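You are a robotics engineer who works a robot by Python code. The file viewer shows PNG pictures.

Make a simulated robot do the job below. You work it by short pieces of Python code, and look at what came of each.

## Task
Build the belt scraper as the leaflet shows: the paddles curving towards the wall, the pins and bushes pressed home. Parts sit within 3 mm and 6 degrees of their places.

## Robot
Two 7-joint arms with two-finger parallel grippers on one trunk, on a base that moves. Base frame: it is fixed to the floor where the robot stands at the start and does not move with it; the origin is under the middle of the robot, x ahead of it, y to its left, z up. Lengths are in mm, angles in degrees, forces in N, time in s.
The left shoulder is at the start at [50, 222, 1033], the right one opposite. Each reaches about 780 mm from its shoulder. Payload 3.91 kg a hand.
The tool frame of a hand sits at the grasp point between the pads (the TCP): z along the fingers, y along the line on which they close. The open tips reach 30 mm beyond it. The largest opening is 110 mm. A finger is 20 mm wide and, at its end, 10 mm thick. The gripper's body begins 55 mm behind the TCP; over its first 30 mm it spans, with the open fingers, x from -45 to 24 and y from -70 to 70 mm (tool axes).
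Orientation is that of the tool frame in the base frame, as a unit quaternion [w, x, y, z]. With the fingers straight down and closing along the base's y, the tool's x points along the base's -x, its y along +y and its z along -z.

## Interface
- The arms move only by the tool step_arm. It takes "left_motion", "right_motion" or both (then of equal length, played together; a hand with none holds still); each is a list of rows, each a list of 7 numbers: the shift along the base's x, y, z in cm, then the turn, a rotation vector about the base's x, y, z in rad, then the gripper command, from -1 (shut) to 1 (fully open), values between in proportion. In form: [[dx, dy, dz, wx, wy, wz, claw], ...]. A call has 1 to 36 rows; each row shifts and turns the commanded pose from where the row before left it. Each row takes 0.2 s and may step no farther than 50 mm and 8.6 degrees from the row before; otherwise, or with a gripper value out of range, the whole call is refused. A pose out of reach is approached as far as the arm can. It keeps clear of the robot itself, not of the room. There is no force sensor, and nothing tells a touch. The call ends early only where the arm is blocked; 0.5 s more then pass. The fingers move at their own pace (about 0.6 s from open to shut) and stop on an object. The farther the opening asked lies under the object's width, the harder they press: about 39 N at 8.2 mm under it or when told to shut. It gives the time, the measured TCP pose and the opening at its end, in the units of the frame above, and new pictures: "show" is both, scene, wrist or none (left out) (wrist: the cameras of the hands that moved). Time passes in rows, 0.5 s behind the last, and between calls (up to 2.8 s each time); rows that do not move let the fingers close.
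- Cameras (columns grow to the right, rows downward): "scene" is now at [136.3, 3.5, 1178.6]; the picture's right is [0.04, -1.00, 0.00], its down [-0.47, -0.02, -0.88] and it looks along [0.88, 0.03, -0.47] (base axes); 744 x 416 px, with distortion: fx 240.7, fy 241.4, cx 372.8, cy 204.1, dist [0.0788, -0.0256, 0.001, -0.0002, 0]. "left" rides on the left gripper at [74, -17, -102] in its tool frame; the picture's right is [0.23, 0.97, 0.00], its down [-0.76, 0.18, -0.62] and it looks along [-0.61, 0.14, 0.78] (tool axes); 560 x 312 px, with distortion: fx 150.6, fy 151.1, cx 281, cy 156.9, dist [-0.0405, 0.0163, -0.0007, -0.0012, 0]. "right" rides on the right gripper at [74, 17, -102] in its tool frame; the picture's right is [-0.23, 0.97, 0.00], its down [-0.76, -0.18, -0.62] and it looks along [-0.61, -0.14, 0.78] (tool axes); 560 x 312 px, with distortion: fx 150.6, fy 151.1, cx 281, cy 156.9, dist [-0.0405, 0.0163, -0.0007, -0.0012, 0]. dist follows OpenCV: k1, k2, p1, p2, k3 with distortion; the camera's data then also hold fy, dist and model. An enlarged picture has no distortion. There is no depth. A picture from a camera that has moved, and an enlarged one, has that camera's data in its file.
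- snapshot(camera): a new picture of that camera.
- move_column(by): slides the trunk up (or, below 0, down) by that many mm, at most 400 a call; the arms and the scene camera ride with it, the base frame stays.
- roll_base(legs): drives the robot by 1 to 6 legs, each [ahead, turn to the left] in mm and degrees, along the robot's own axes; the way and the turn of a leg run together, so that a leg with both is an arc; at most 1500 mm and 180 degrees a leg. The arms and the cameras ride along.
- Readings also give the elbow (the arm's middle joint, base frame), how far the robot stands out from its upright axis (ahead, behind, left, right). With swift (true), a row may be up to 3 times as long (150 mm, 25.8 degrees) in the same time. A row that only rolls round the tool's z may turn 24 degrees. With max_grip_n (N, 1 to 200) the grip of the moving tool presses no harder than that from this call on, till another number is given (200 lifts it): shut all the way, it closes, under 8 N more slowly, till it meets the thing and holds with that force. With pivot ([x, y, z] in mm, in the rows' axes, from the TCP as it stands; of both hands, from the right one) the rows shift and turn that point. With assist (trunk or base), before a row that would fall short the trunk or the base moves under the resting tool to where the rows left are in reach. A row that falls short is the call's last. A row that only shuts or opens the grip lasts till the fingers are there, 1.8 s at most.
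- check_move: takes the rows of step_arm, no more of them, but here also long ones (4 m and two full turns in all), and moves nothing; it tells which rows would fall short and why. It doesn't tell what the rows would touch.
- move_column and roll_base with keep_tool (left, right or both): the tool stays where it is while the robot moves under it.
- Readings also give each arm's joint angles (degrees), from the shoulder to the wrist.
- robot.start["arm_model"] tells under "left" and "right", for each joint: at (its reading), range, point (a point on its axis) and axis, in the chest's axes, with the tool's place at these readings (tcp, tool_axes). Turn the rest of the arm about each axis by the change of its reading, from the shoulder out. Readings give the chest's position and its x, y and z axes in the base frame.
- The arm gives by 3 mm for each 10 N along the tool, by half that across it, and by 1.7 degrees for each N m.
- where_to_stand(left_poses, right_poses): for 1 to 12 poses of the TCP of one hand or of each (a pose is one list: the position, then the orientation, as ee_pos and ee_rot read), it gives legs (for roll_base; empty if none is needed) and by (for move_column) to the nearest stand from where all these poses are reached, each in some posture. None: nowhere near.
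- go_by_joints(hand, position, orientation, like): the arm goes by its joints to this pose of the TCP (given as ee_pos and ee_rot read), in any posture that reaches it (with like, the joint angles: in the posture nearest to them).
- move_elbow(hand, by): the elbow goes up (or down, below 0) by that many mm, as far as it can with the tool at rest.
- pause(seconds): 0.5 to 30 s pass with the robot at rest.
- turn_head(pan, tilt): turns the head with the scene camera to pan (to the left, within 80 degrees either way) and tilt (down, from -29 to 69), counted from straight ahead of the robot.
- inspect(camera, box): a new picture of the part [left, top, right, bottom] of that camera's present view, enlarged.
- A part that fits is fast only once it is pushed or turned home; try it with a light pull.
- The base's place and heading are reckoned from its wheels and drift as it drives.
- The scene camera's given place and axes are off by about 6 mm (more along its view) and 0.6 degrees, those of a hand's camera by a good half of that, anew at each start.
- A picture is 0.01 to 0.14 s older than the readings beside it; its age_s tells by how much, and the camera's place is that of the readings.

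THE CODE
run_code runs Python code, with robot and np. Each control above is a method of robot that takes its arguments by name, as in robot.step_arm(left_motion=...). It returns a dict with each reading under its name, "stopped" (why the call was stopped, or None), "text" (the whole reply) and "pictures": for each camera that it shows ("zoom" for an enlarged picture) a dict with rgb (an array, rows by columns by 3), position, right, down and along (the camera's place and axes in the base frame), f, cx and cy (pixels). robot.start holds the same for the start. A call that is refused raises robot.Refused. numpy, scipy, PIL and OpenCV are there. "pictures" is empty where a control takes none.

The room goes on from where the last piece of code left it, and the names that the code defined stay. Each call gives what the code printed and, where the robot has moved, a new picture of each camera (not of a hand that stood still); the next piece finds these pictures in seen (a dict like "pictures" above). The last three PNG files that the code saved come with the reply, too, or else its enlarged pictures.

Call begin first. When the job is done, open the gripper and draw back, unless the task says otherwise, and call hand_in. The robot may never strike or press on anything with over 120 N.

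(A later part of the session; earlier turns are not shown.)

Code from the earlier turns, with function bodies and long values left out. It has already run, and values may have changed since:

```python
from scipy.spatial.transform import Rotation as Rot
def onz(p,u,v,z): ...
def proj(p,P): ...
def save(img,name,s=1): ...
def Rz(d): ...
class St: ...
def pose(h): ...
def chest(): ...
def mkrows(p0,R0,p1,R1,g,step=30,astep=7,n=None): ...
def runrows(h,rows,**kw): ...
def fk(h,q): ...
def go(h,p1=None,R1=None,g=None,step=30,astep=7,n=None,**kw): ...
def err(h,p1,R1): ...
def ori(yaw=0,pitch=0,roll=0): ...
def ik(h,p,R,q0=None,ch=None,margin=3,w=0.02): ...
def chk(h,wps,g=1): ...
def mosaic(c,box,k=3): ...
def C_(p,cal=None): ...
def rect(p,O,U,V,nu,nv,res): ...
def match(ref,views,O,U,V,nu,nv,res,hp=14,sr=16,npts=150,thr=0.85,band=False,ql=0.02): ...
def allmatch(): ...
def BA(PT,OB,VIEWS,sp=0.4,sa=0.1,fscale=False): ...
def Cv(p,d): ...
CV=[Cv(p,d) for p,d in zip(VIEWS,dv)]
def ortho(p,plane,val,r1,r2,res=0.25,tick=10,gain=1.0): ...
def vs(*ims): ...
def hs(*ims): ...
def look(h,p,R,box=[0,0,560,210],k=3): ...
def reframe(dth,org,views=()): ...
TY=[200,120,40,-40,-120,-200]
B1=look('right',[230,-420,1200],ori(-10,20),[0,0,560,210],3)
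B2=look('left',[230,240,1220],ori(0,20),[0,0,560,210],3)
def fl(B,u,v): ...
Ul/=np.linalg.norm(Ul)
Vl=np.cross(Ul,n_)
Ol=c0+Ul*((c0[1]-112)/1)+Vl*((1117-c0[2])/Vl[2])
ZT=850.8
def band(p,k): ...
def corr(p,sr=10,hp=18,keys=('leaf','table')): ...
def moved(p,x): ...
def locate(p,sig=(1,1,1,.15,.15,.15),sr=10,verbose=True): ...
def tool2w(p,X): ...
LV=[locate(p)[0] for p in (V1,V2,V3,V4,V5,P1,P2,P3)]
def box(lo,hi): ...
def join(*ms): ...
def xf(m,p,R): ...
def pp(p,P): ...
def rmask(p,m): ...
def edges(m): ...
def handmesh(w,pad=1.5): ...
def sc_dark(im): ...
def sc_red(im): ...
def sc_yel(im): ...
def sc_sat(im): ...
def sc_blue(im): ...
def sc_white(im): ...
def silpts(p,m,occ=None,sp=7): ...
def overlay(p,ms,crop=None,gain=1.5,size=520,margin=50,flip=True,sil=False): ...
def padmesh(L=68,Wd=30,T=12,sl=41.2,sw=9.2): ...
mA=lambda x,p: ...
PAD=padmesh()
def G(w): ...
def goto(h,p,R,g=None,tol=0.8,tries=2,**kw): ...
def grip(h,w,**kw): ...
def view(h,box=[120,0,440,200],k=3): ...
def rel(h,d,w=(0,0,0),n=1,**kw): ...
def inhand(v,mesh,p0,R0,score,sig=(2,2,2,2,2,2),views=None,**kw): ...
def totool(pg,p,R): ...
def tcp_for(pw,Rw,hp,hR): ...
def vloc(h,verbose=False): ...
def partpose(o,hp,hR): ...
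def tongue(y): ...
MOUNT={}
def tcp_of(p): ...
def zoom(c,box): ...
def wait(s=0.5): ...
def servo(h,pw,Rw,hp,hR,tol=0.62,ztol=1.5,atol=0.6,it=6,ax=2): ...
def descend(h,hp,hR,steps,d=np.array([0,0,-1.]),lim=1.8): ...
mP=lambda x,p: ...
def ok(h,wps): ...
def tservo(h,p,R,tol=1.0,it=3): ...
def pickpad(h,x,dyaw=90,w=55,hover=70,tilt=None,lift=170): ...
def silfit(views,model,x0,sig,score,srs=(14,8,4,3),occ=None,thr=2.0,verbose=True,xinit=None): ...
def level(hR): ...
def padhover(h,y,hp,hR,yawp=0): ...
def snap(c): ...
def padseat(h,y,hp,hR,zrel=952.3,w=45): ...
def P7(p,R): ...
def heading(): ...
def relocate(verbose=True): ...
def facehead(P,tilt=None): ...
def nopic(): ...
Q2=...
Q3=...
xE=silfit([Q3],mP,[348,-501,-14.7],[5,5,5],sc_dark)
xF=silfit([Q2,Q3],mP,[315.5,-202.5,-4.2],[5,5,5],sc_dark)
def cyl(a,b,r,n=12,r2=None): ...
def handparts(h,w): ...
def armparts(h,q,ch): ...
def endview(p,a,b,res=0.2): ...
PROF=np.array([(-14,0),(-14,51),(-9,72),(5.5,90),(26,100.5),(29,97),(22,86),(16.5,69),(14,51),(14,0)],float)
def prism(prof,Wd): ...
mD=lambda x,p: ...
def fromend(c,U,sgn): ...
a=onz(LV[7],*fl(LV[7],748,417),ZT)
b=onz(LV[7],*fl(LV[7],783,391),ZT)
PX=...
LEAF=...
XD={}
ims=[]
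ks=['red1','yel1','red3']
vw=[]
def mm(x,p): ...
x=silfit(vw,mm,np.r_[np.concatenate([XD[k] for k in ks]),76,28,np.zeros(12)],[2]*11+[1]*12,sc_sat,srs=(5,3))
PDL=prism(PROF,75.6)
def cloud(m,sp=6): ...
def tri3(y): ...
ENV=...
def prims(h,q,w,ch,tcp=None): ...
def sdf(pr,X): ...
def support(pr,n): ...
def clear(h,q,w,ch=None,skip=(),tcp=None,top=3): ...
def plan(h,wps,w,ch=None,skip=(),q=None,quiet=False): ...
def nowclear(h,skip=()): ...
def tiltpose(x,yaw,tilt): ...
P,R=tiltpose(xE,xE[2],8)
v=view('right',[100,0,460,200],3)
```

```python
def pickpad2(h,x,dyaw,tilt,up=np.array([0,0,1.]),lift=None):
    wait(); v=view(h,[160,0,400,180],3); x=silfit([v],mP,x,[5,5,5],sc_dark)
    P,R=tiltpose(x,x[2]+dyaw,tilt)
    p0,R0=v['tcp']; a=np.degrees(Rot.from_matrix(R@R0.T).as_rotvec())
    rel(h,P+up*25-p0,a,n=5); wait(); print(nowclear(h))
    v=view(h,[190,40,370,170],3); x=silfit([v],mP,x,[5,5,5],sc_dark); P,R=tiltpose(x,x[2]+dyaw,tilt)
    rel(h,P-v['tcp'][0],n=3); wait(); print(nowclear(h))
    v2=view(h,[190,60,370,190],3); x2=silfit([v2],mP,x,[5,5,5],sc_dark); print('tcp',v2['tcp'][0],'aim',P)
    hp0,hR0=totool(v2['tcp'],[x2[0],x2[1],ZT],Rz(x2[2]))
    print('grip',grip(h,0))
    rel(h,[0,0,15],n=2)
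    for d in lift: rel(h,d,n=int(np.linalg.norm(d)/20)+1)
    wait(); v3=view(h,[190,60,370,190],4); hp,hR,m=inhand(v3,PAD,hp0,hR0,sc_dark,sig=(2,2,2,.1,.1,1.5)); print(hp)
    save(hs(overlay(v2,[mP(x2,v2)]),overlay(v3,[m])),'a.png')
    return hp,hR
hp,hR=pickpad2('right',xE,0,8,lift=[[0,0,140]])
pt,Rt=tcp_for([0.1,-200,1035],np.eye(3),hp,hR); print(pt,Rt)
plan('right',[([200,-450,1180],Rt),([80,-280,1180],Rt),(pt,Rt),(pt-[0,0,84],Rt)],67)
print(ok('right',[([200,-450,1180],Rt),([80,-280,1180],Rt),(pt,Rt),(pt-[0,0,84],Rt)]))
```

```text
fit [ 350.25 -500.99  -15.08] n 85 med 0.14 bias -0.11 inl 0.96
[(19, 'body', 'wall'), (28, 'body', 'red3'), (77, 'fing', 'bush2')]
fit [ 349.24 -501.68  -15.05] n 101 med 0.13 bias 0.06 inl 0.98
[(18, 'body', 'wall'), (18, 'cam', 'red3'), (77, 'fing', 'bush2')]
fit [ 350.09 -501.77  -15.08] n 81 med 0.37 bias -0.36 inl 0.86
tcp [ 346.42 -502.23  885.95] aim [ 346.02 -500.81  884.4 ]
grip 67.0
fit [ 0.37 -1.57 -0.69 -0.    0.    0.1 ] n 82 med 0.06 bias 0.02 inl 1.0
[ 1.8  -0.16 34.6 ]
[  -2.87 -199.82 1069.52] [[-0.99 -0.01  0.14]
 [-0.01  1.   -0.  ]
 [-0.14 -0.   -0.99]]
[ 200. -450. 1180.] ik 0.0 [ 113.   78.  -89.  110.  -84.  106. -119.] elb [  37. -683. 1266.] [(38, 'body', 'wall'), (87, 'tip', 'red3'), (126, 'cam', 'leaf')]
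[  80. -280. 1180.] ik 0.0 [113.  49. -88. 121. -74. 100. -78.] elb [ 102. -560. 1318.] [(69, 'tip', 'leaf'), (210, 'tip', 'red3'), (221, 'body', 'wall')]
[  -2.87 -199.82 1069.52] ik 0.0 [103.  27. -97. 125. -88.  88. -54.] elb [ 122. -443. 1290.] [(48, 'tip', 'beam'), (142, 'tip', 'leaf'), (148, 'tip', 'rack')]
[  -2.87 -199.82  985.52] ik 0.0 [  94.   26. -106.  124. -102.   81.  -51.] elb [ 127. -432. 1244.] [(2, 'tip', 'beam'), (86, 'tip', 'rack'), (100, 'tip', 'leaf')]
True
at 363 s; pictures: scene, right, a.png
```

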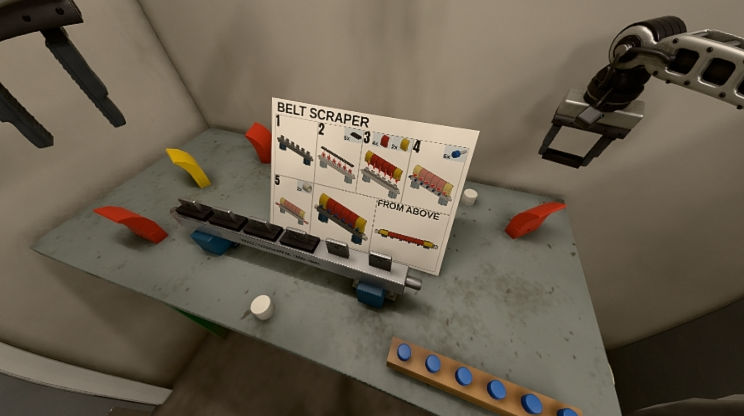

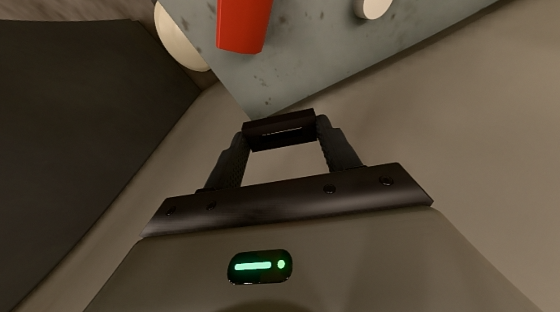

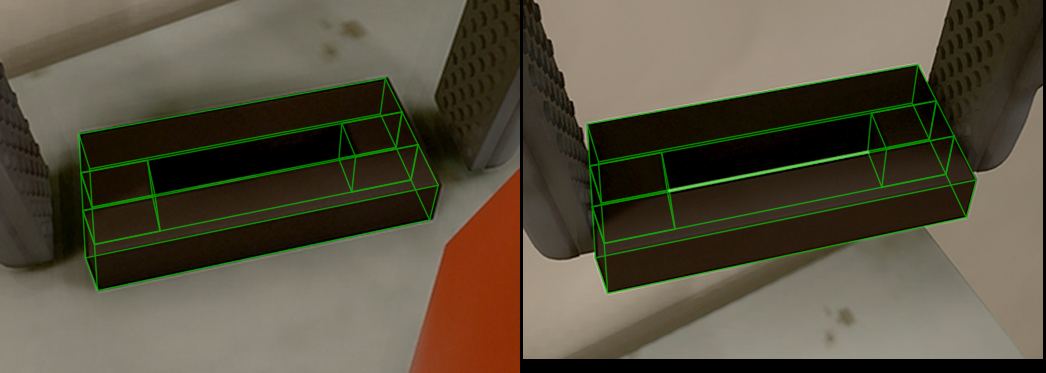

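```python
go('right',[200,-450,1180],Rt); go('right',[80,-280,1180],Rt)
hp,hR=padhover('right',-200,hp,hR)
```

```text
fit [-0.12 -0.01  0.05 -0.    0.   -0.02] n 82 med 0.1 bias 0.02 inl 1.0
[ 1.69 -0.17 34.65]
 servo e [ -0.9   -4.19 -31.5 ] a [-0.35  0.45 -0.31]
 servo e [ 0.58  1.25 -1.18] a [-0.35  0.48 -0.32]
 servo e [ 0.58  1.16 -8.73] a [-0.34  0.48 -0.3 ]
 servo e [ 0.61 -0.46  0.05] a [-0.34  0.45 -0.32]
at 372 s; pictures: scene, right, a.png
```

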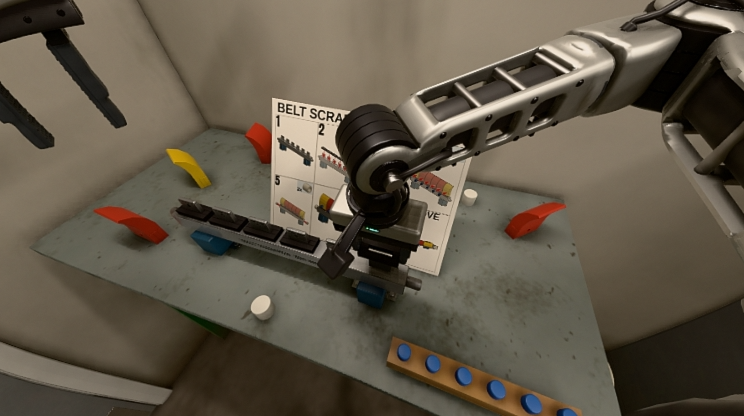

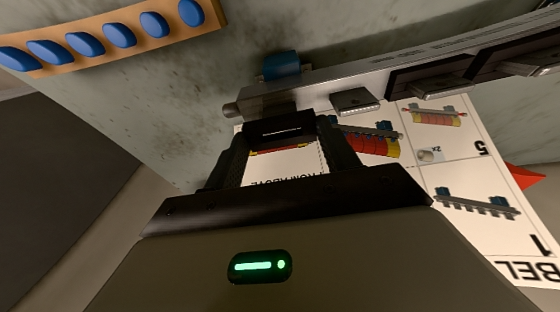

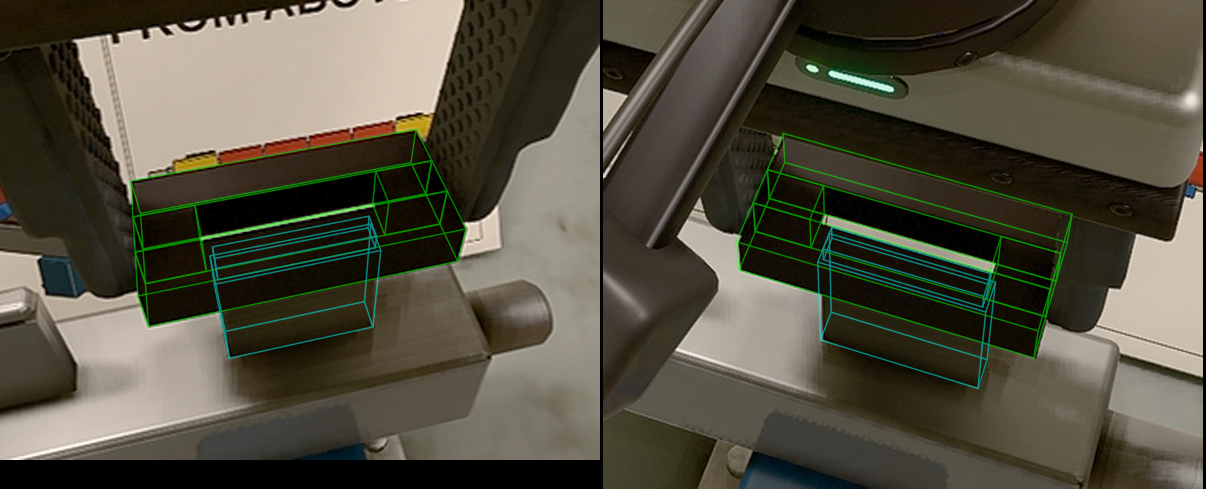

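```python
ENV['leaf']=cloud(join(LEAF,tri3(-227),tri3(25))); ENV['foot']=cloud(box([70,-311,851],[262,110,855]))
if padseat('right',-200,hp,hR,w=78):
    go('right',[80,-280,1180],ori(-30))
    P,R=tiltpose(xF,xF[2]-90,-35)
    WP=[([220,-430,1180],R),([305,-400,1050],R),(P+[0,-60,75],R),(P+[0,0,55],R),(P,R)]
    plan('right',WP,55,skip=('foot',)); print(ok('right',WP))
```

```text
step 6 [  -0.38 -199.31  989.92] lag 0.4 w 67.0
 step 4 [   0.37 -199.11  985.91] lag 0.4 w 67.0
 step 5 [   0.44 -199.59  982.7 ] lag 2.2 w 67.0
BLOCKED
at 376 s; pictures: scene, right, 1388_zoom.png, 1389_zoom.png, 1390_zoom.png
```

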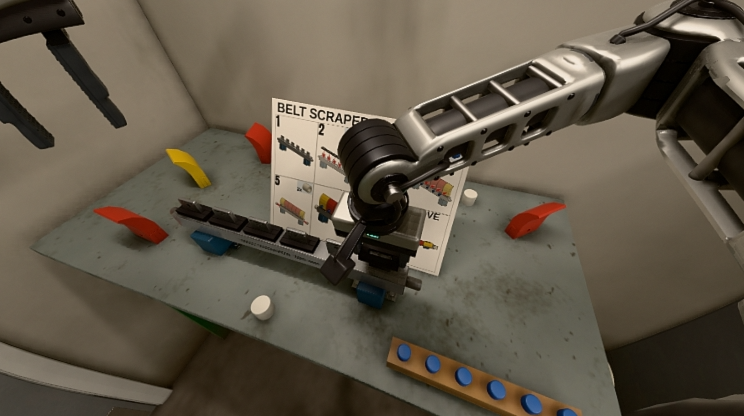

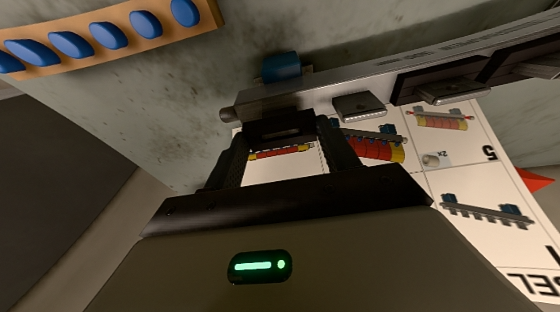

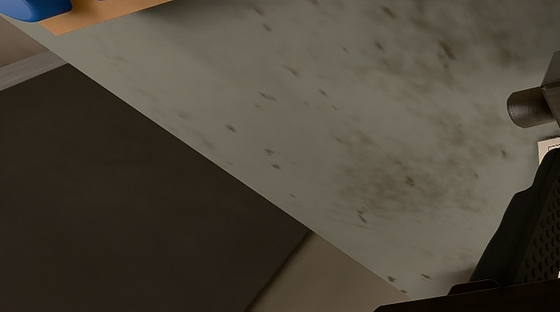

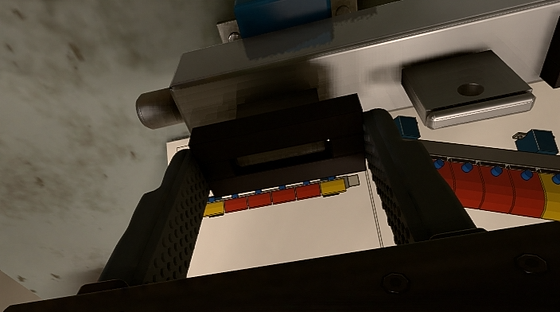

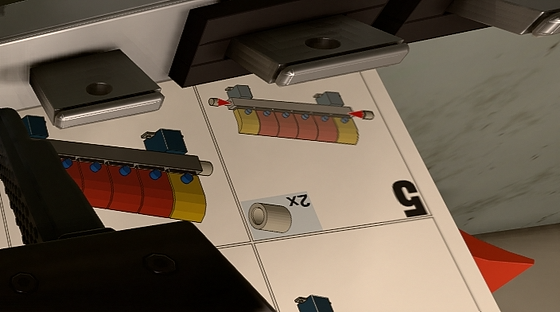

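```python
wait(); o=vloc('right',True); print(partpose(o,hp,hR)[0])
v=view('right',[190,60,370,190],4); hp2,hR2,m=inhand(v,PAD,hp,hR,sc_dark,sig=(1,1,1,1,1,1),srs=(6,4,3))
o,k=descend('right',hp,hR,[2,2])
save(overlay(o,[xf(PAD,*partpose(o,hp,hR)),tongue(-200)],size=700,margin=70),'a.png')
```

```text
locate n 83 res 0.12 cam [-0.58 -0.78  0.28 -0.01 -0.19  0.05] tcp [-0.27 -0.71  0.57]
[   0.42 -199.58  982.6 ]
fit [ 0.07 -0.02 -0.12  0.02  0.26  0.03] n 81 med 0.14 bias 0.01 inl 1.0
 step 2 [   0.45 -199.96  980.22] lag -0.3 w 67.0
 step 2 [   0.47 -199.69  977.96] lag -0.6 w 67.0
at 379 s; pictures: scene, right, a.png
```

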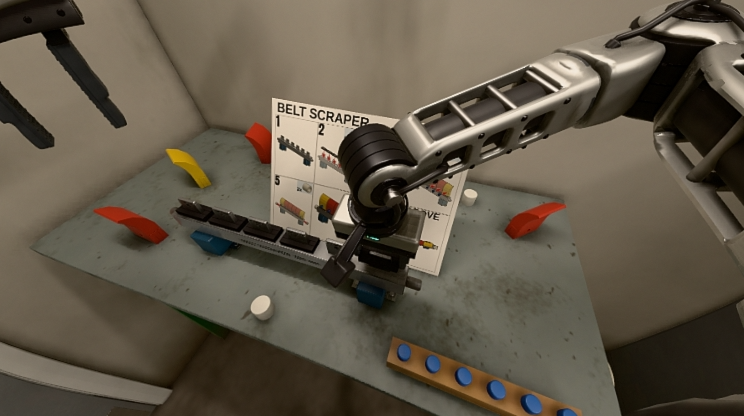

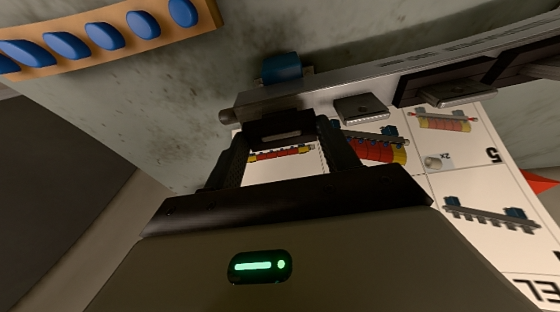

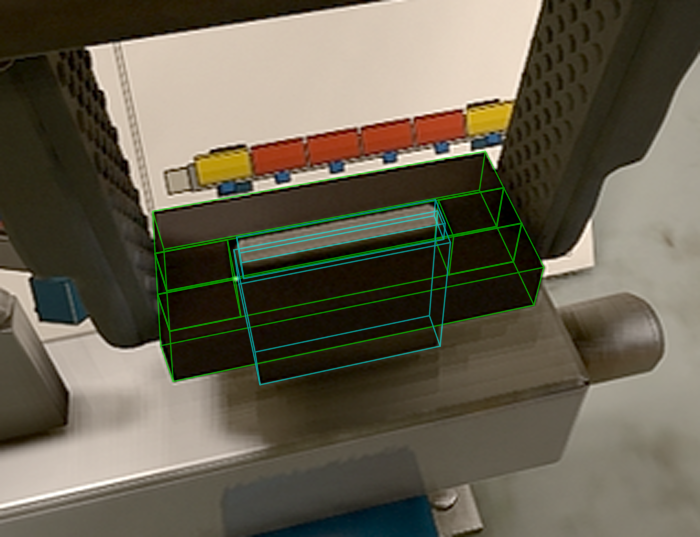

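```python
o,k=descend('right',hp,hR,[13,12],lim=3)
assert k
print(grip('right',78)); rel('right',[0,0,75],n=4); wait(); o=vloc('right')
save(overlay(o,[xf(PAD,[0.1,-200,951.5],np.eye(3)),tongue(-200)],size=600,margin=70),'a.png')
go('right',[80,-280,1180],ori(-30))
P,R=tiltpose(xF,xF[2]-90,-35)
WP=[([220,-430,1180],R),([305,-400,1050],R),(P+[0,-60,75],R),(P+[0,0,55],R),(P,R)]
plan('right',WP,55,skip=('foot',)); print(ok('right',WP))
```

```text
step 13 [   0.49 -199.11  965.52] lag 0.7 w 67.0
 step 12 [   0.49 -199.14  953.18] lag 0.3 w 67.0
78.3
[ 220. -430. 1180.] ik 0.0 [107.  88. -88. 102. -63.  81. -40.] elb [   0. -713. 1245.] [(55, 'tip', 'leaf'), (183, 'body', 'wall'), (233, 'tip', 'beam')]
[ 305. -400. 1050.] ik 0.0 [ 92.  74. -98.  82. -60.  63. -58.] elb [  55. -664. 1235.] [(50, 'body', 'wall'), (96, 'body', 'leaf'), (113, 'tip', 'red3')]
[ 314.56 -276.23  958.61] ik 0.0 [  82.   53. -101.   72.  -60.   47.  -53.] elb [ 107. -574. 1203.] [(40, 'body', 'wall'), (49, 'body', 'leaf'), (88, 'tip', 'bush2')]
[ 314.56 -216.23  938.61] ik 0.0 [  80.   43. -101.   64.  -61.   44.  -50.] elb [ 120. -523. 1190.] [(27, 'wrist', 'leaf'), (40, 'body', 'wall'), (60, 'tip', 'yel2')]
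[ 314.56 -216.23  883.61] ik 0.0 [ 73.  39. -99.  57. -58.  41. -58.] elb [ 116. -506. 1159.] [(27, 'fing', 'leaf'), (40, 'body', 'wall'), (52, 'body', 'table')]
True
at 387 s; pictures: scene, right, a.png
```

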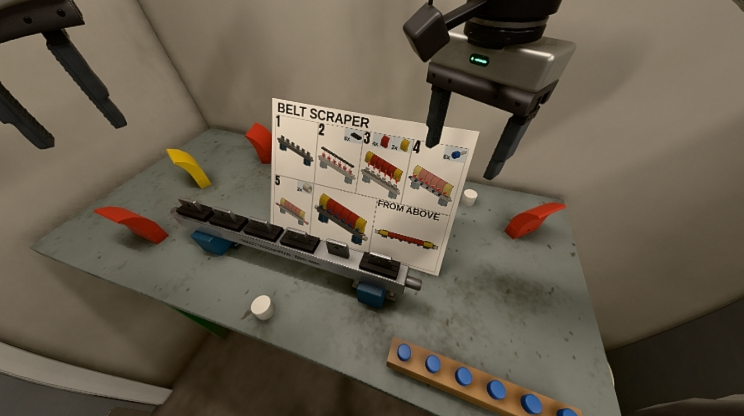

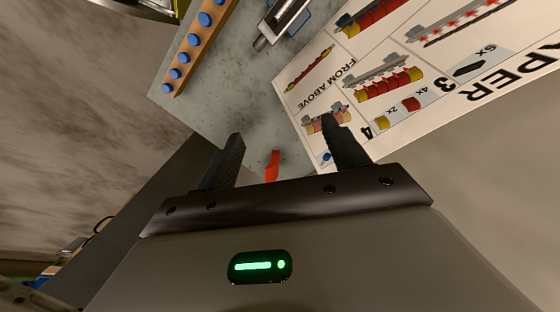

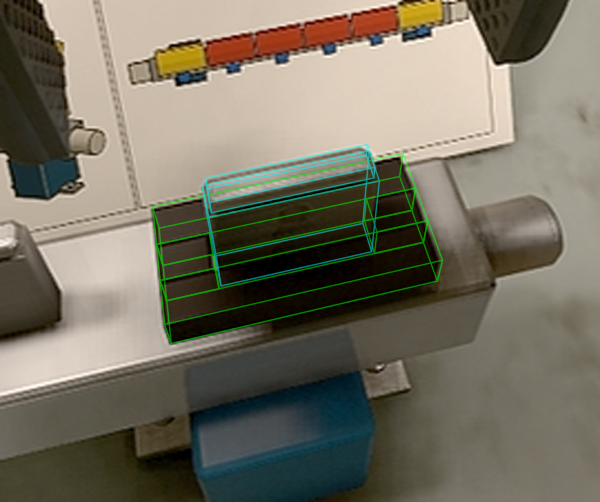

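```python
St.grip['right']=G(52)
for p_,R_ in [WP[0],WP[1],([310,-340,1000],R),WP[2],(P+[0,-25,55],R)]:
    go('right',p_,R_,step=20); c=nowclear('right',('foot',)); print(c,St.r['right_joint angles'])
    assert c[0][0]>20
wait(); v=view('right',[100,0,460,200],3); 
save(overlay(v,[mP(xF,0),mD(XD['yel2'],0)],size=800,margin=200),'a.png')
```

```text
[(102, 'tip', 'leaf'), (134, 'body', 'wall'), (205, 'tip', 'red3')] [103.0, 87.2, -84.5, 101.5, -62.8, 81.4, -39.7]
[(50, 'body', 'wall'), (94, 'body', 'leaf'), (115, 'tip', 'red3')] [86.5, 73.7, -91.6, 82.1, -61.7, 63.0, -56.6]
[(45, 'body', 'wall'), (60, 'body', 'leaf'), (91, 'tip', 'bush2')] [80.9, 65.0, -92.9, 79.0, -63.1, 54.2, -54.0]
[(41, 'body', 'wall'), (48, 'body', 'leaf'), (88, 'tip', 'bush2')] [77.2, 53.5, -93.8, 72.0, -65.5, 48.7, -51.0]
[(38, 'body', 'wall'), (41, 'wrist', 'leaf'), (83, 'tip', 'yel2')] [75.2, 46.5, -93.6, 65.9, -65.9, 46.7, -51.4]
at 396 s; pictures: scene, right, a.png
```

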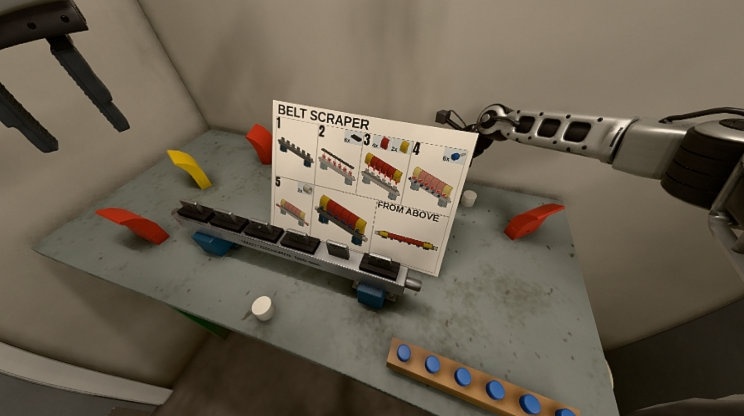

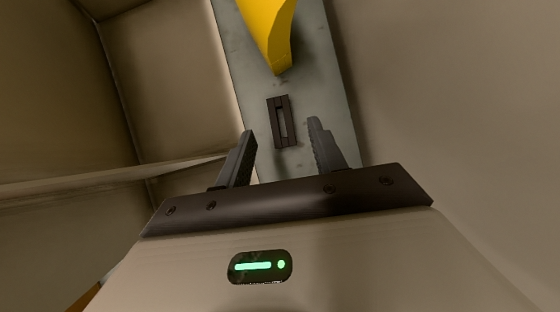

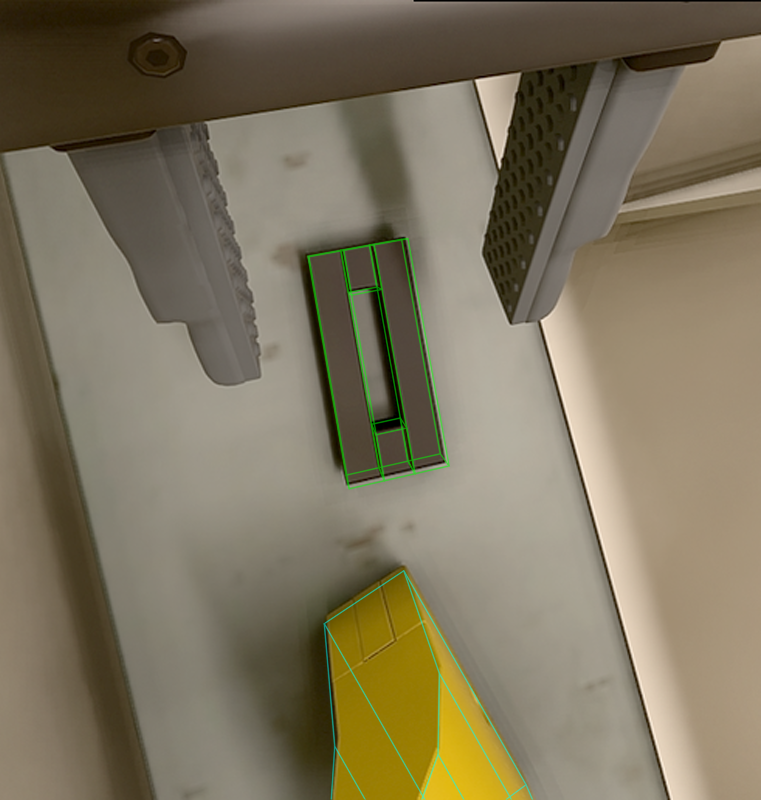

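```python
hp,hR=pickpad2('right',xF,-90,-35,lift=[[0,-15,25],[0,-50,35],[-5,-65,45],[-5,-55,50]])
pt,Rt=tcp_for([0.1,-120,1035],np.eye(3),hp,hR); print(pt,Rt)
WP=[([220,-430,1180],Rt),([80,-250,1180],Rt),(pt,Rt),(pt-[0,0,82],Rt)]
plan('right',WP,29,skip=('foot',)); print(ok('right',WP))
```

```text
fit [ 318.22 -203.91   -4.37] n 82 med 0.26 bias -0.15 inl 0.99
[(31, 'tip', 'foot'), (36, 'fore', 'leaf'), (37, 'body', 'wall')]
fit [ 319.56 -202.35   -4.42] n 84 med 0.29 bias 0.08 inl 0.96
[(21, 'tip', 'foot'), (32, 'fing', 'leaf'), (36, 'body', 'wall')]
fit [ 318.74 -204.2    -4.44] n 86 med 0.33 bias -0.0 inl 0.97
tcp [ 317.68 -217.64  883.96] aim [ 318.5  -216.08  883.61]
grip 28.9
fit [-0.1  -0.14 -0.05  0.05  0.    0.02] n 106 med 0.4 bias 0.4 inl 1.0
[-7.97 -0.14 34.87]
[   0.19 -133.37 1068.18] [[-0.    1.    0.  ]
 [ 0.82 -0.    0.57]
 [ 0.57  0.   -0.82]]
[ 220. -430. 1180.] ik 0.0 [ 99.  87. -81. 100. -61.  83. -45.] elb [   6. -711. 1248.] [(61, 'body', 'wall'), (97, 'fing', 'leaf'), (128, 'tip', 'red3')]
[  80. -250. 1180.] ik 0.0 [102.  67. -81. 129. -76.  68.   3.] elb [  74. -639. 1269.] [(58, 'tip', 'leaf'), (196, 'body', 'wall'), (237, 'tip', 'beam')]
[   0.19 -133.37 1068.18] ik 0.0 [  90.   39.  -94.  130. -112.   58.   37.] elb [ 128. -500. 1239.] [(47, 'tip', 'beam'), (123, 'body', 'leaf'), (185, 'body', 'rack')]
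[   0.19 -133.37  986.18] ik 0.0 [  80.   38. -101.  127. -128.   52.   38.] elb [ 124. -498. 1191.] [(4, 'tip', 'beam'), (82, 'body', 'leaf'), (109, 'body', 'rack')]
True
at 407 s; pictures: scene, right, a.png
```

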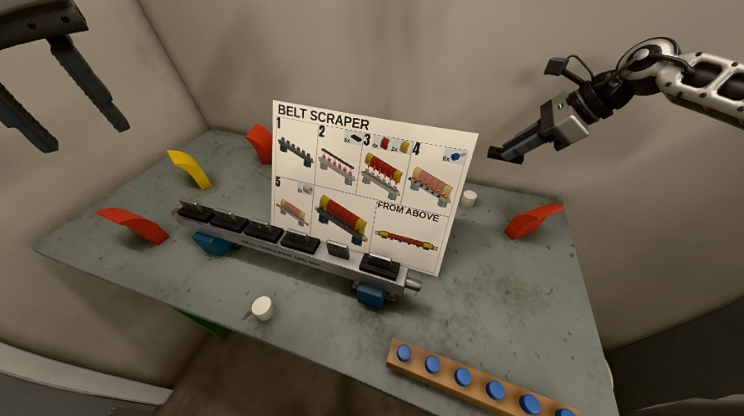

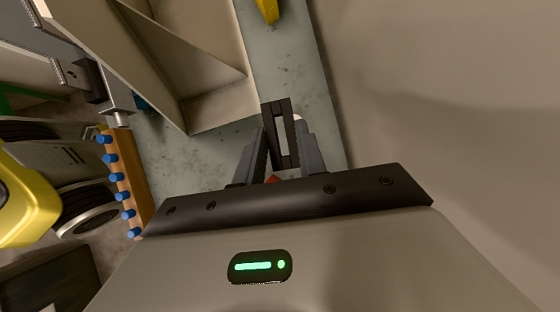

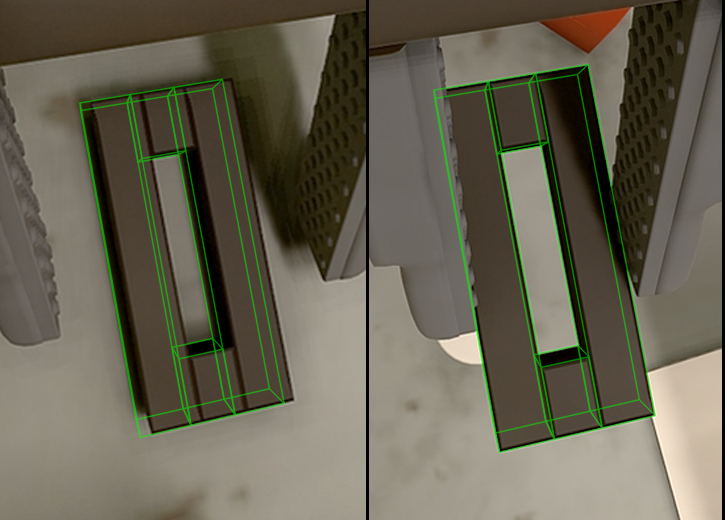

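```python
go('right',*WP[0]); go('right',*WP[1])
hp,hR=padhover('right',-120,hp,hR)
```

```text
fit [-1.22  0.04  1.16  0.02 -0.    0.11] n 100 med 0.37 bias 0.3 inl 0.97
[-9.2  -0.1  36.04]
 servo e [ -2.15  -0.08 -29.48] a [-0.13 -0.17  0.06]
 servo e [ 2.4  -1.82 -0.18] a [-0.09 -0.15  0.05]
 servo e [ 2.33 -1.89 -7.79] a [-0.1  -0.14  0.06]
 servo e [-0.16 -0.53 -0.46] a [-0.11 -0.12  0.07]
at 417 s; pictures: scene, right, a.png
```

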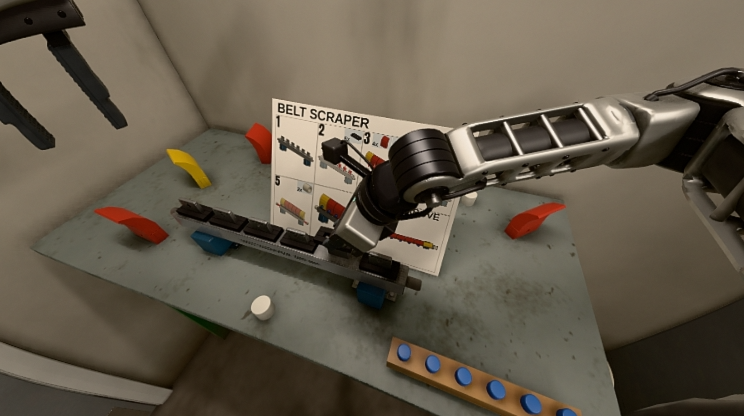

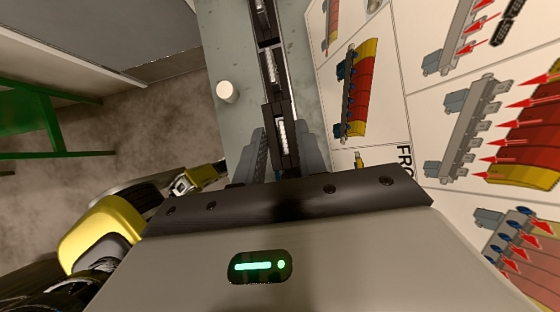

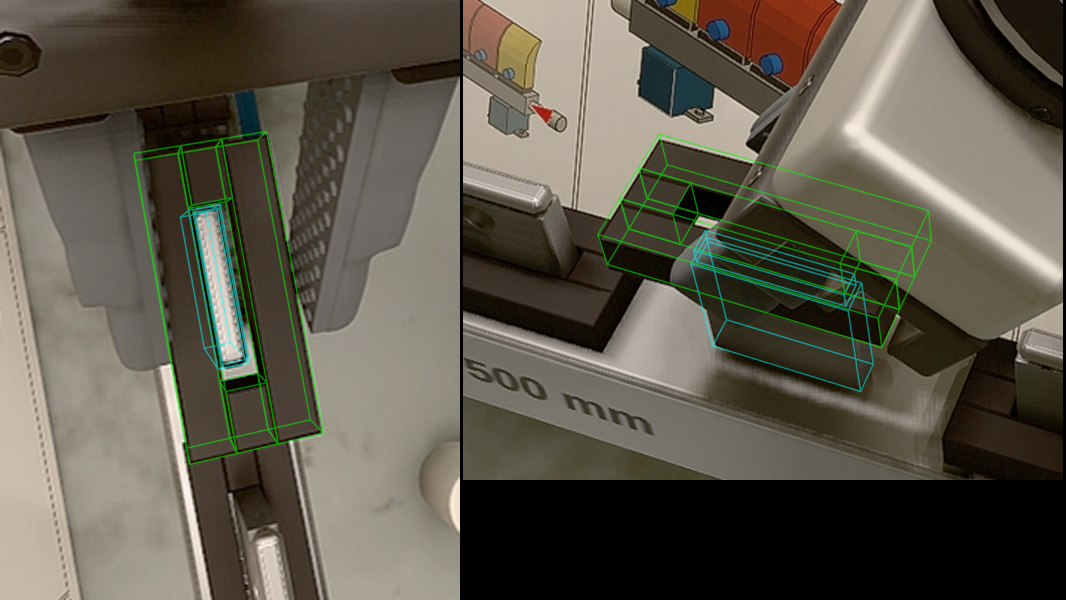

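```python
descend.__defaults__=(np.array([0,0,-1.]),2.8)
if padseat('right',-120,hp,hR,zrel=954):
    go('right',[40,-200,1150],ori(-60)); go('right',[130,-420,1200],ori(-30)); wait()
    s=view('scene',[160,180,440,320],3)
    save(overlay(s,[join(*[xf(PAD,[0.1,y,951.5],np.eye(3)) for y in TY])],size=1200),'b.png')
```

```text
step 6 [   0.39 -120.29  990.28] lag 0.3 w 28.9
 step 4 [   0.41 -120.29  986.23] lag 0.2 w 28.9
 step 5 [  -0.24 -120.48  980.82] lag -0.2 w 28.9
 step 13.408542635289791 [   0.45 -120.15  967.02] lag -0.5 w 28.9
 step 13.408542635289791 [   0.55 -120.03  953.19] lag -0.9 w 28.9
44.4
at 432 s; pictures: scene, right, a.png, b.png
```

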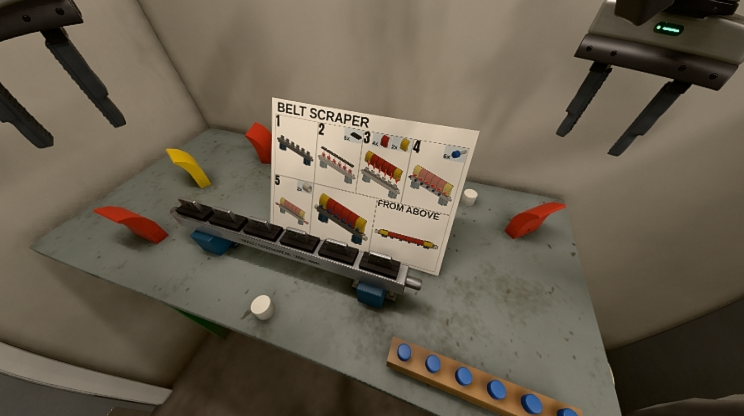

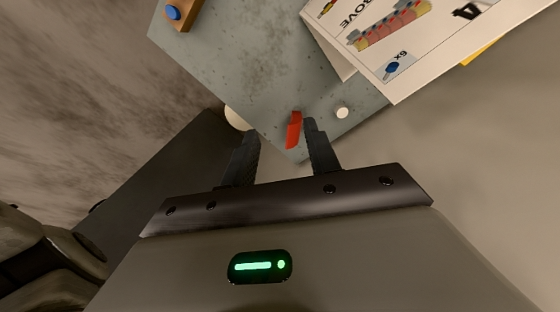

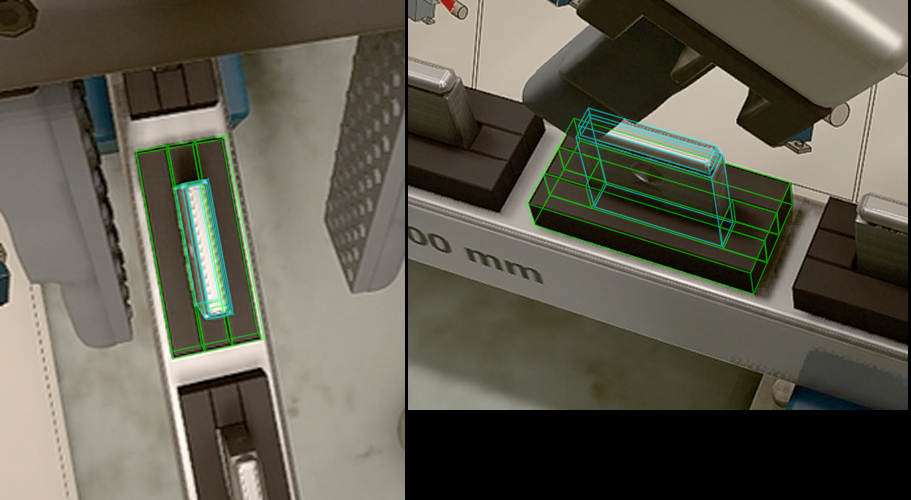

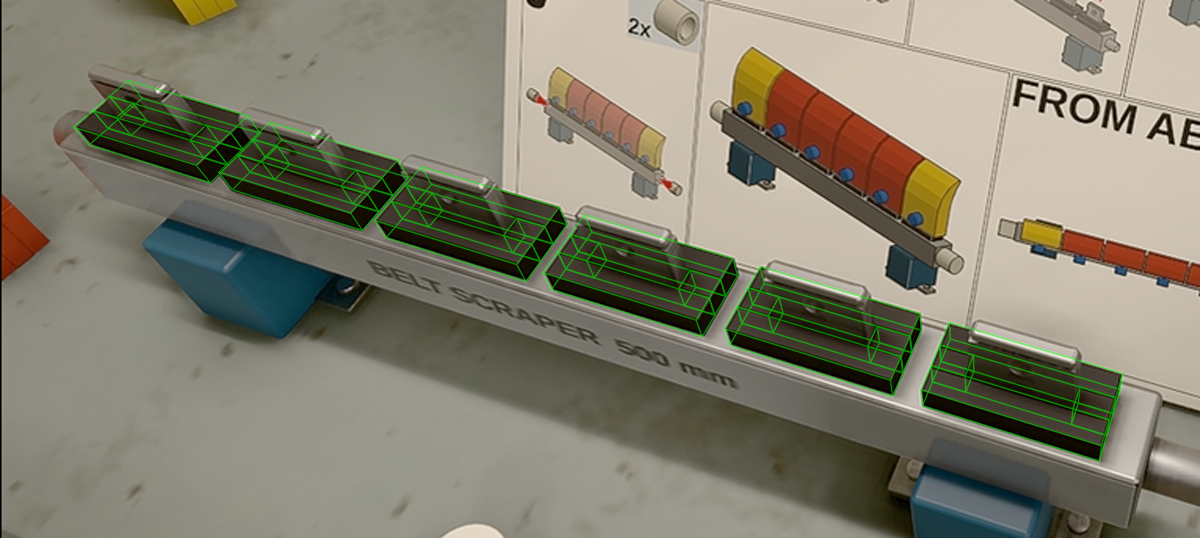

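```python
def pdlgrasp(x,xc=3,zt=55,tilt=0,flip=False):
    "fingertip centre at (xc,zt) in the paddle's frame"
    Rp=Rz(x[2]); R=Rp@ori(0,tilt)@(Rz(180) if flip else np.eye(3)); tip=np.array([x[0],x[1],ZT])+Rp@[xc,0,zt]; return tip-R[:,2]*30,R
P,R=pdlgrasp(XD['red3'])
WP=[([250,-470,1120],ori(-80)),(P+[0,0,110],R),(P,R)]
plan('right',WP,100,skip=('foot',)); print(ok('right',WP)); nopic()
```

```text
[ 250. -470. 1120.] ik 0.0 [ 99.  75. -87.  95. -87. 102. -51.] elb [  50. -670. 1250.] [(83, 'tip', 'leaf'), (164, 'carr', 'wall'), (200, 'tip', 'red3')]
[ 259.4  -486.37 1045.8 ] ik 0.0 [ 91.  77. -91.  94. -90.  90.   3.] elb [  43. -678. 1236.] [(54, 'cam', 'wall'), (66, 'tip', 'red3'), (110, 'carr', 'leaf')]
[ 259.4  -486.37  935.8 ] ik 0.0 [ 80.  74. -98.  90. -93.  72.   2.] elb [  52. -667. 1214.] [(12, 'tip', 'red3'), (54, 'cam', 'wall'), (109, 'tip', 'bush2')]
True
at 432 s; pictures: scene, n.png
```

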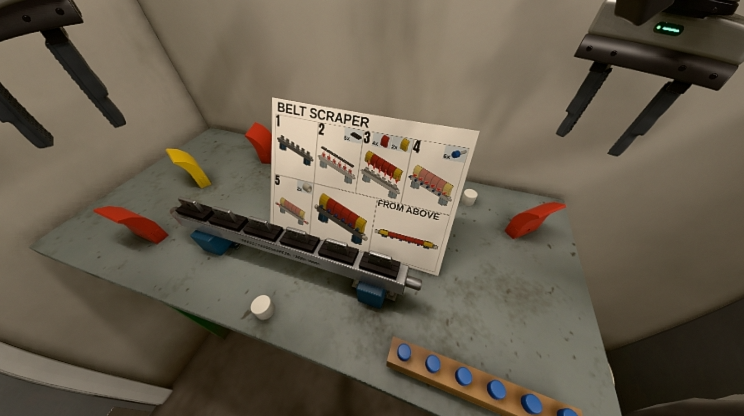

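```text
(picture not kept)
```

```python
PB=[150,0,410,190]
def pickpdl(h,x,lift,**gk):
    wait(); v=view(h,PB,3); x=silfit([v],mD,x,[5,5,5],sc_sat,srs=(20,10,5,3))
    P,R=pdlgrasp(x,**gk); p0,R0=v['tcp']; a=np.degrees(Rot.from_matrix(R@R0.T).as_rotvec())
    rel(h,P+[0,0,20]-p0,a,n=5); wait(); print(nowclear(h))
    v=view(h,PB,3); x=silfit([v],mD,x,[5,5,5],sc_sat,srs=(10,5,3)); P,R=pdlgrasp(x,**gk)
    rel(h,P-v['tcp'][0],n=3); wait(); print(nowclear(h))
    v2=view(h,PB,3); x2=silfit([v2],mD,x,[5,5,5],sc_sat,srs=(10,5,3)); print('tcp',v2['tcp'][0],'aim',P)
    hp0,hR0=totool(v2['tcp'],[x2[0],x2[1],ZT],Rz(x2[2]))
    grip(h,80); print('grip',grip(h,0))
    rel(h,[0,0,12],n=2)
    for d in lift: rel(h,d,n=int(np.linalg.norm(d)/20)+1)
    wait(); v3=view(h,PB,3); hp,hR,m=inhand(v3,PDL,hp0,hR0,sc_sat,sig=(2,2,2,.7,2,1.5),srs=(10,5,3)); print(hp)
    save(hs(overlay(v2,[mD(x2,v2)]),overlay(v3,[m])),'a.png')
    return hp,hR
St.grip['right']=G(100)
go('right',*WP[0]); go('right',*WP[1])
hp,hR=pickpdl('right',XD['red3'],[[0,0,100]]); ENV.pop('red3')
```

```text
fit [ 263.59 -483.71 -137.17] n 78 med 0.17 bias 0.02 inl 0.99
[(9, 'tip', 'red3'), (52, 'cam', 'wall'), (114, 'tip', 'bush2')]
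fit [ 262.33 -484.87 -137.26] n 146 med 0.38 bias -0.38 inl 0.97
[(7, 'tip', 'red3'), (52, 'cam', 'wall'), (108, 'tip', 'bush2')]
fit [ 263.38 -483.97 -136.83] n 76 med 0.18 bias 0.09 inl 1.0
tcp [ 261.47 -487.24  934.7 ] aim [ 260.12 -486.91  935.8 ]
grip 75.9
fit [-0.02  0.81  0.46  0.06  0.26  0.1 ] n 47 med 0.07 bias 0.0 inl 1.0
[ 3.59 -0.18 84.36]
at 445 s; pictures: scene, right, a.png
```

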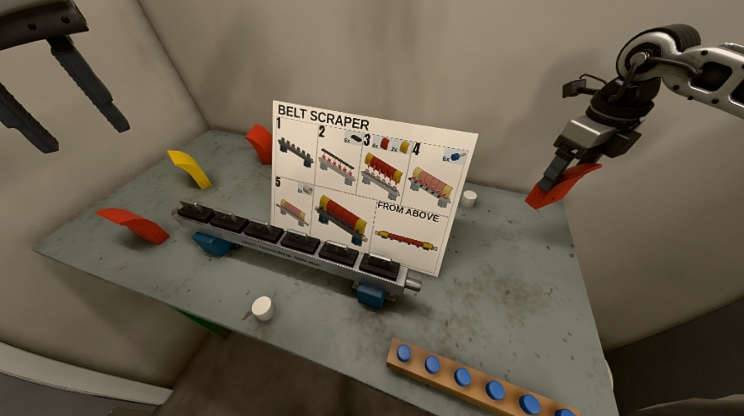

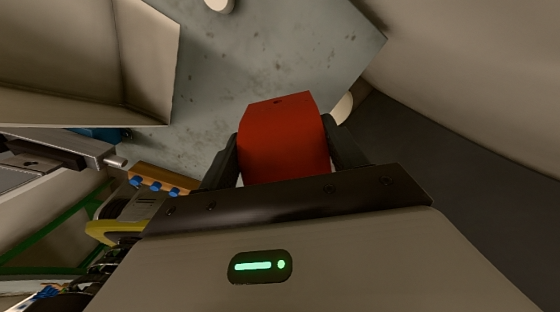

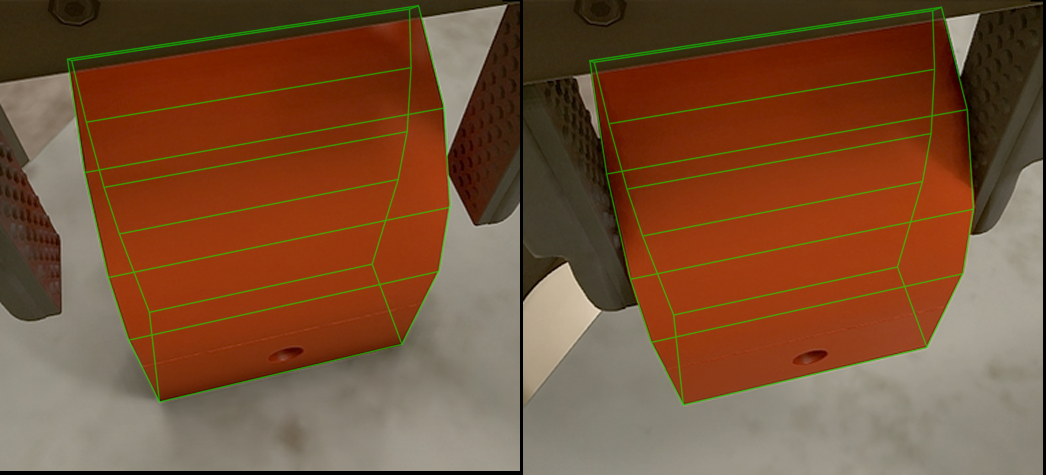

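```python
def pdlhover(h,y,hp,hR,sv=True):
    Rw=np.eye(3); pt,Rt=tcp_for([0.1,y,1015],Rw,hp,hR)
    go(h,pt+[0,0,15],Rt); wait()
    v=view(h,PB,3); hp,hR,m=inhand(v,PDL,hp,hR,sc_sat,sig=(1,1,1,.3,1,.5),srs=(6,4,3)); print(hp)
    servo(h,[0.1,y,1004],Rw,hp,hR,tol=1.5,ztol=3,it=1)
    o=servo(h,[0.1,y,996],Rw,hp,hR)
    s=C_(snap('scene')); c=proj(s,[0,y,1020])[0]; s=view('scene',[c[0]-60,c[1]-45,c[0]+60,c[1]+45],4)
    ms=[xf(PDL,*partpose(o,hp,hR)),tongue(y)]
    save(hs(overlay(o,ms,size=600,margin=70),overlay(s,ms,size=600,margin=90)),'a.png')
    return hp,hR
pt,Rt=tcp_for([0.1,-40,1030],np.eye(3),hp,hR)
WP=[([200,-470,1150],ori(-70)),([70,-340,1170],ori(-20)),([20,-200,1150],Rt),(pt,Rt)]
plan('right',WP,76,skip=('foot',)); assert ok('right',WP)
for w in WP[:-1]: go('right',*w)
hp,hR=pdlhover('right',-40,hp,hR)
```

```text
[ 200. -470. 1150.] ik 0.0 [100.  80. -82. 106. -83. 107. -53.] elb [  32. -688. 1254.] [(69, 'cam', 'wall'), (116, 'body', 'leaf'), (192, 'tip', 'bush2')]
[  70. -340. 1170.] ik 0.0 [103.  62. -77. 127. -70. 105. -63.] elb [  87. -616. 1278.] [(77, 'tip', 'leaf'), (215, 'body', 'wall'), (234, 'tip', 'beam')]
[  20. -200. 1150.] ik 0.0 [101.  31. -81. 116. -76.  99. -65.] elb [ 124. -464. 1290.] [(127, 'tip', 'leaf'), (165, 'tip', 'beam'), (249, 'elbow', 'wall')]
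[   3.32  -39.82 1114.37] ik 0.0 [ 98.   2. -87.  82. -83.  95. -70.] elb [  83. -316. 1279.] [(93, 'tip', 'beam'), (140, 'elbow', 'leaf'), (219, 'tip', 'bush1')]
fit [ 0.47 -0.02  0.09  0.01  0.52  0.07] n 48 med 0.32 bias -0.08 inl 1.0
[ 4.06 -0.2  84.45]
 servo e [  3.99  -2.15 -27.58] a [ 0.27 -0.61  0.25]
 servo e [ 0.33 -0.87  0.23] a [ 0.13 -0.21  0.24]
 servo e [ 0.35 -0.96 -7.82] a [ 0.13 -0.2   0.23]
 servo e [-0.08 -0.19 -0.24] a [ 0.13 -0.2   0.24]
at 456 s; pictures: scene, right, a.png
```

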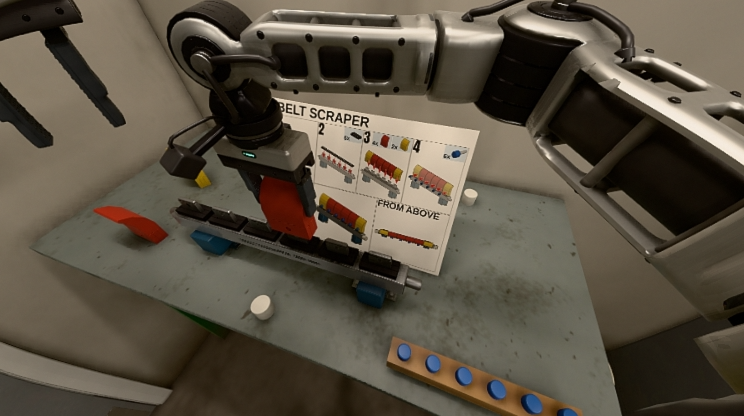

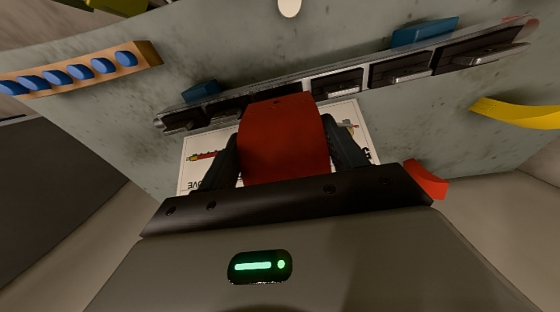

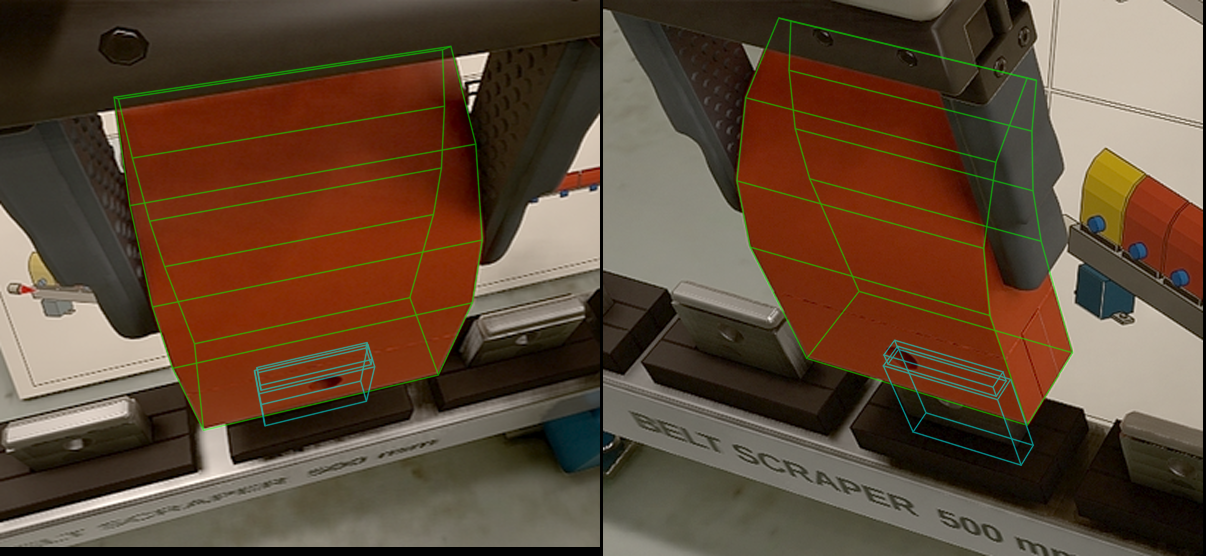

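```python
o,k=descend('right',hp,hR,[6,4,4])
v=view('right',PB,3); hp2,hR2,m=inhand(v,PDL,hp,hR,sc_sat,sig=(1,1,1,.5,1,.5),srs=(6,4,3))
save(overlay(o,[xf(PDL,*partpose(o,hp,hR)),tongue(-40)],size=600,margin=70),'a.png')
```

```text
step 6 [  0.76 -40.08 989.59] lag -0.7 w 75.9
 step 4 [  0.79 -40.11 985.85] lag -0.4 w 75.9
 step 4 [  0.79 -40.07 982.2 ] lag -0.1 w 75.9
fit [-0.   -0.25  0.02  0.14 -0.24  0.08] n 47 med 0.25 bias 0.0 inl 0.98
at 460 s; pictures: scene, right, a.png
```

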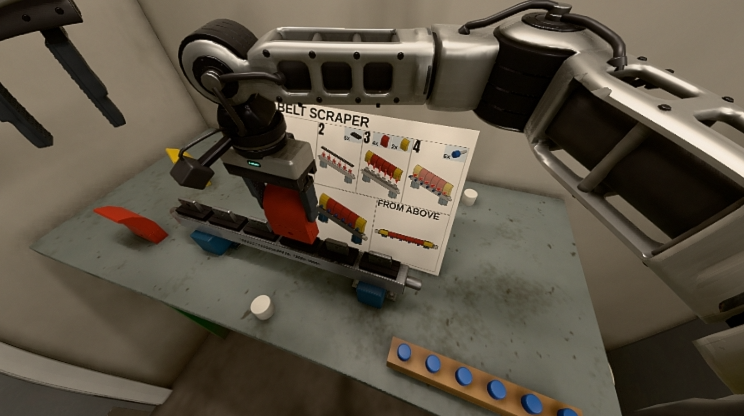

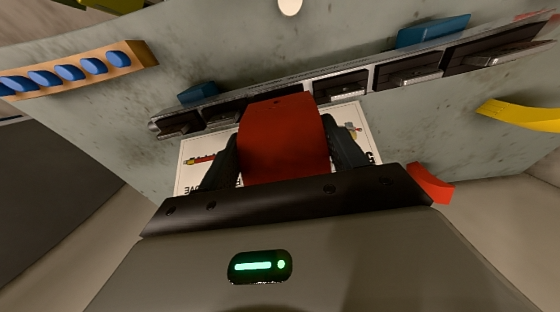

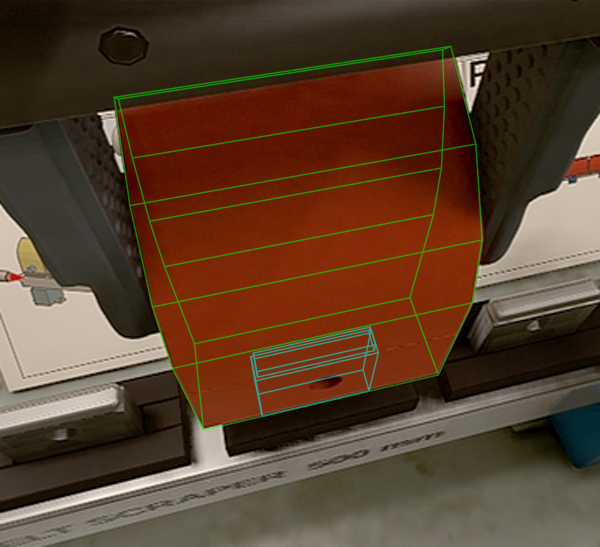

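```python
def seated(y,h=None):
    s=C_(snap('scene')); c=proj(s,[0,y,1000])[0]; s=view('scene',[c[0]-60,c[1]-45,c[0]+60,c[1]+45],4)
    ms=[xf(PDL,[0.1,y,963.5],np.eye(3))]; ims=[overlay(s,ms,size=600,margin=90)]
    if h: ims.append(overlay(vloc(h),ms,size=600,margin=70))
    save(hs(*ims),'a.png')
rel('right',[0,0,-1.5]); print(grip('right',84)); wait(); print(grip('right',92)); rel('right',[0,0,65],n=4); wait()
seated(-40,'right')
```

```text
83.7
91.8
at 464 s; pictures: scene, right, a.png
```

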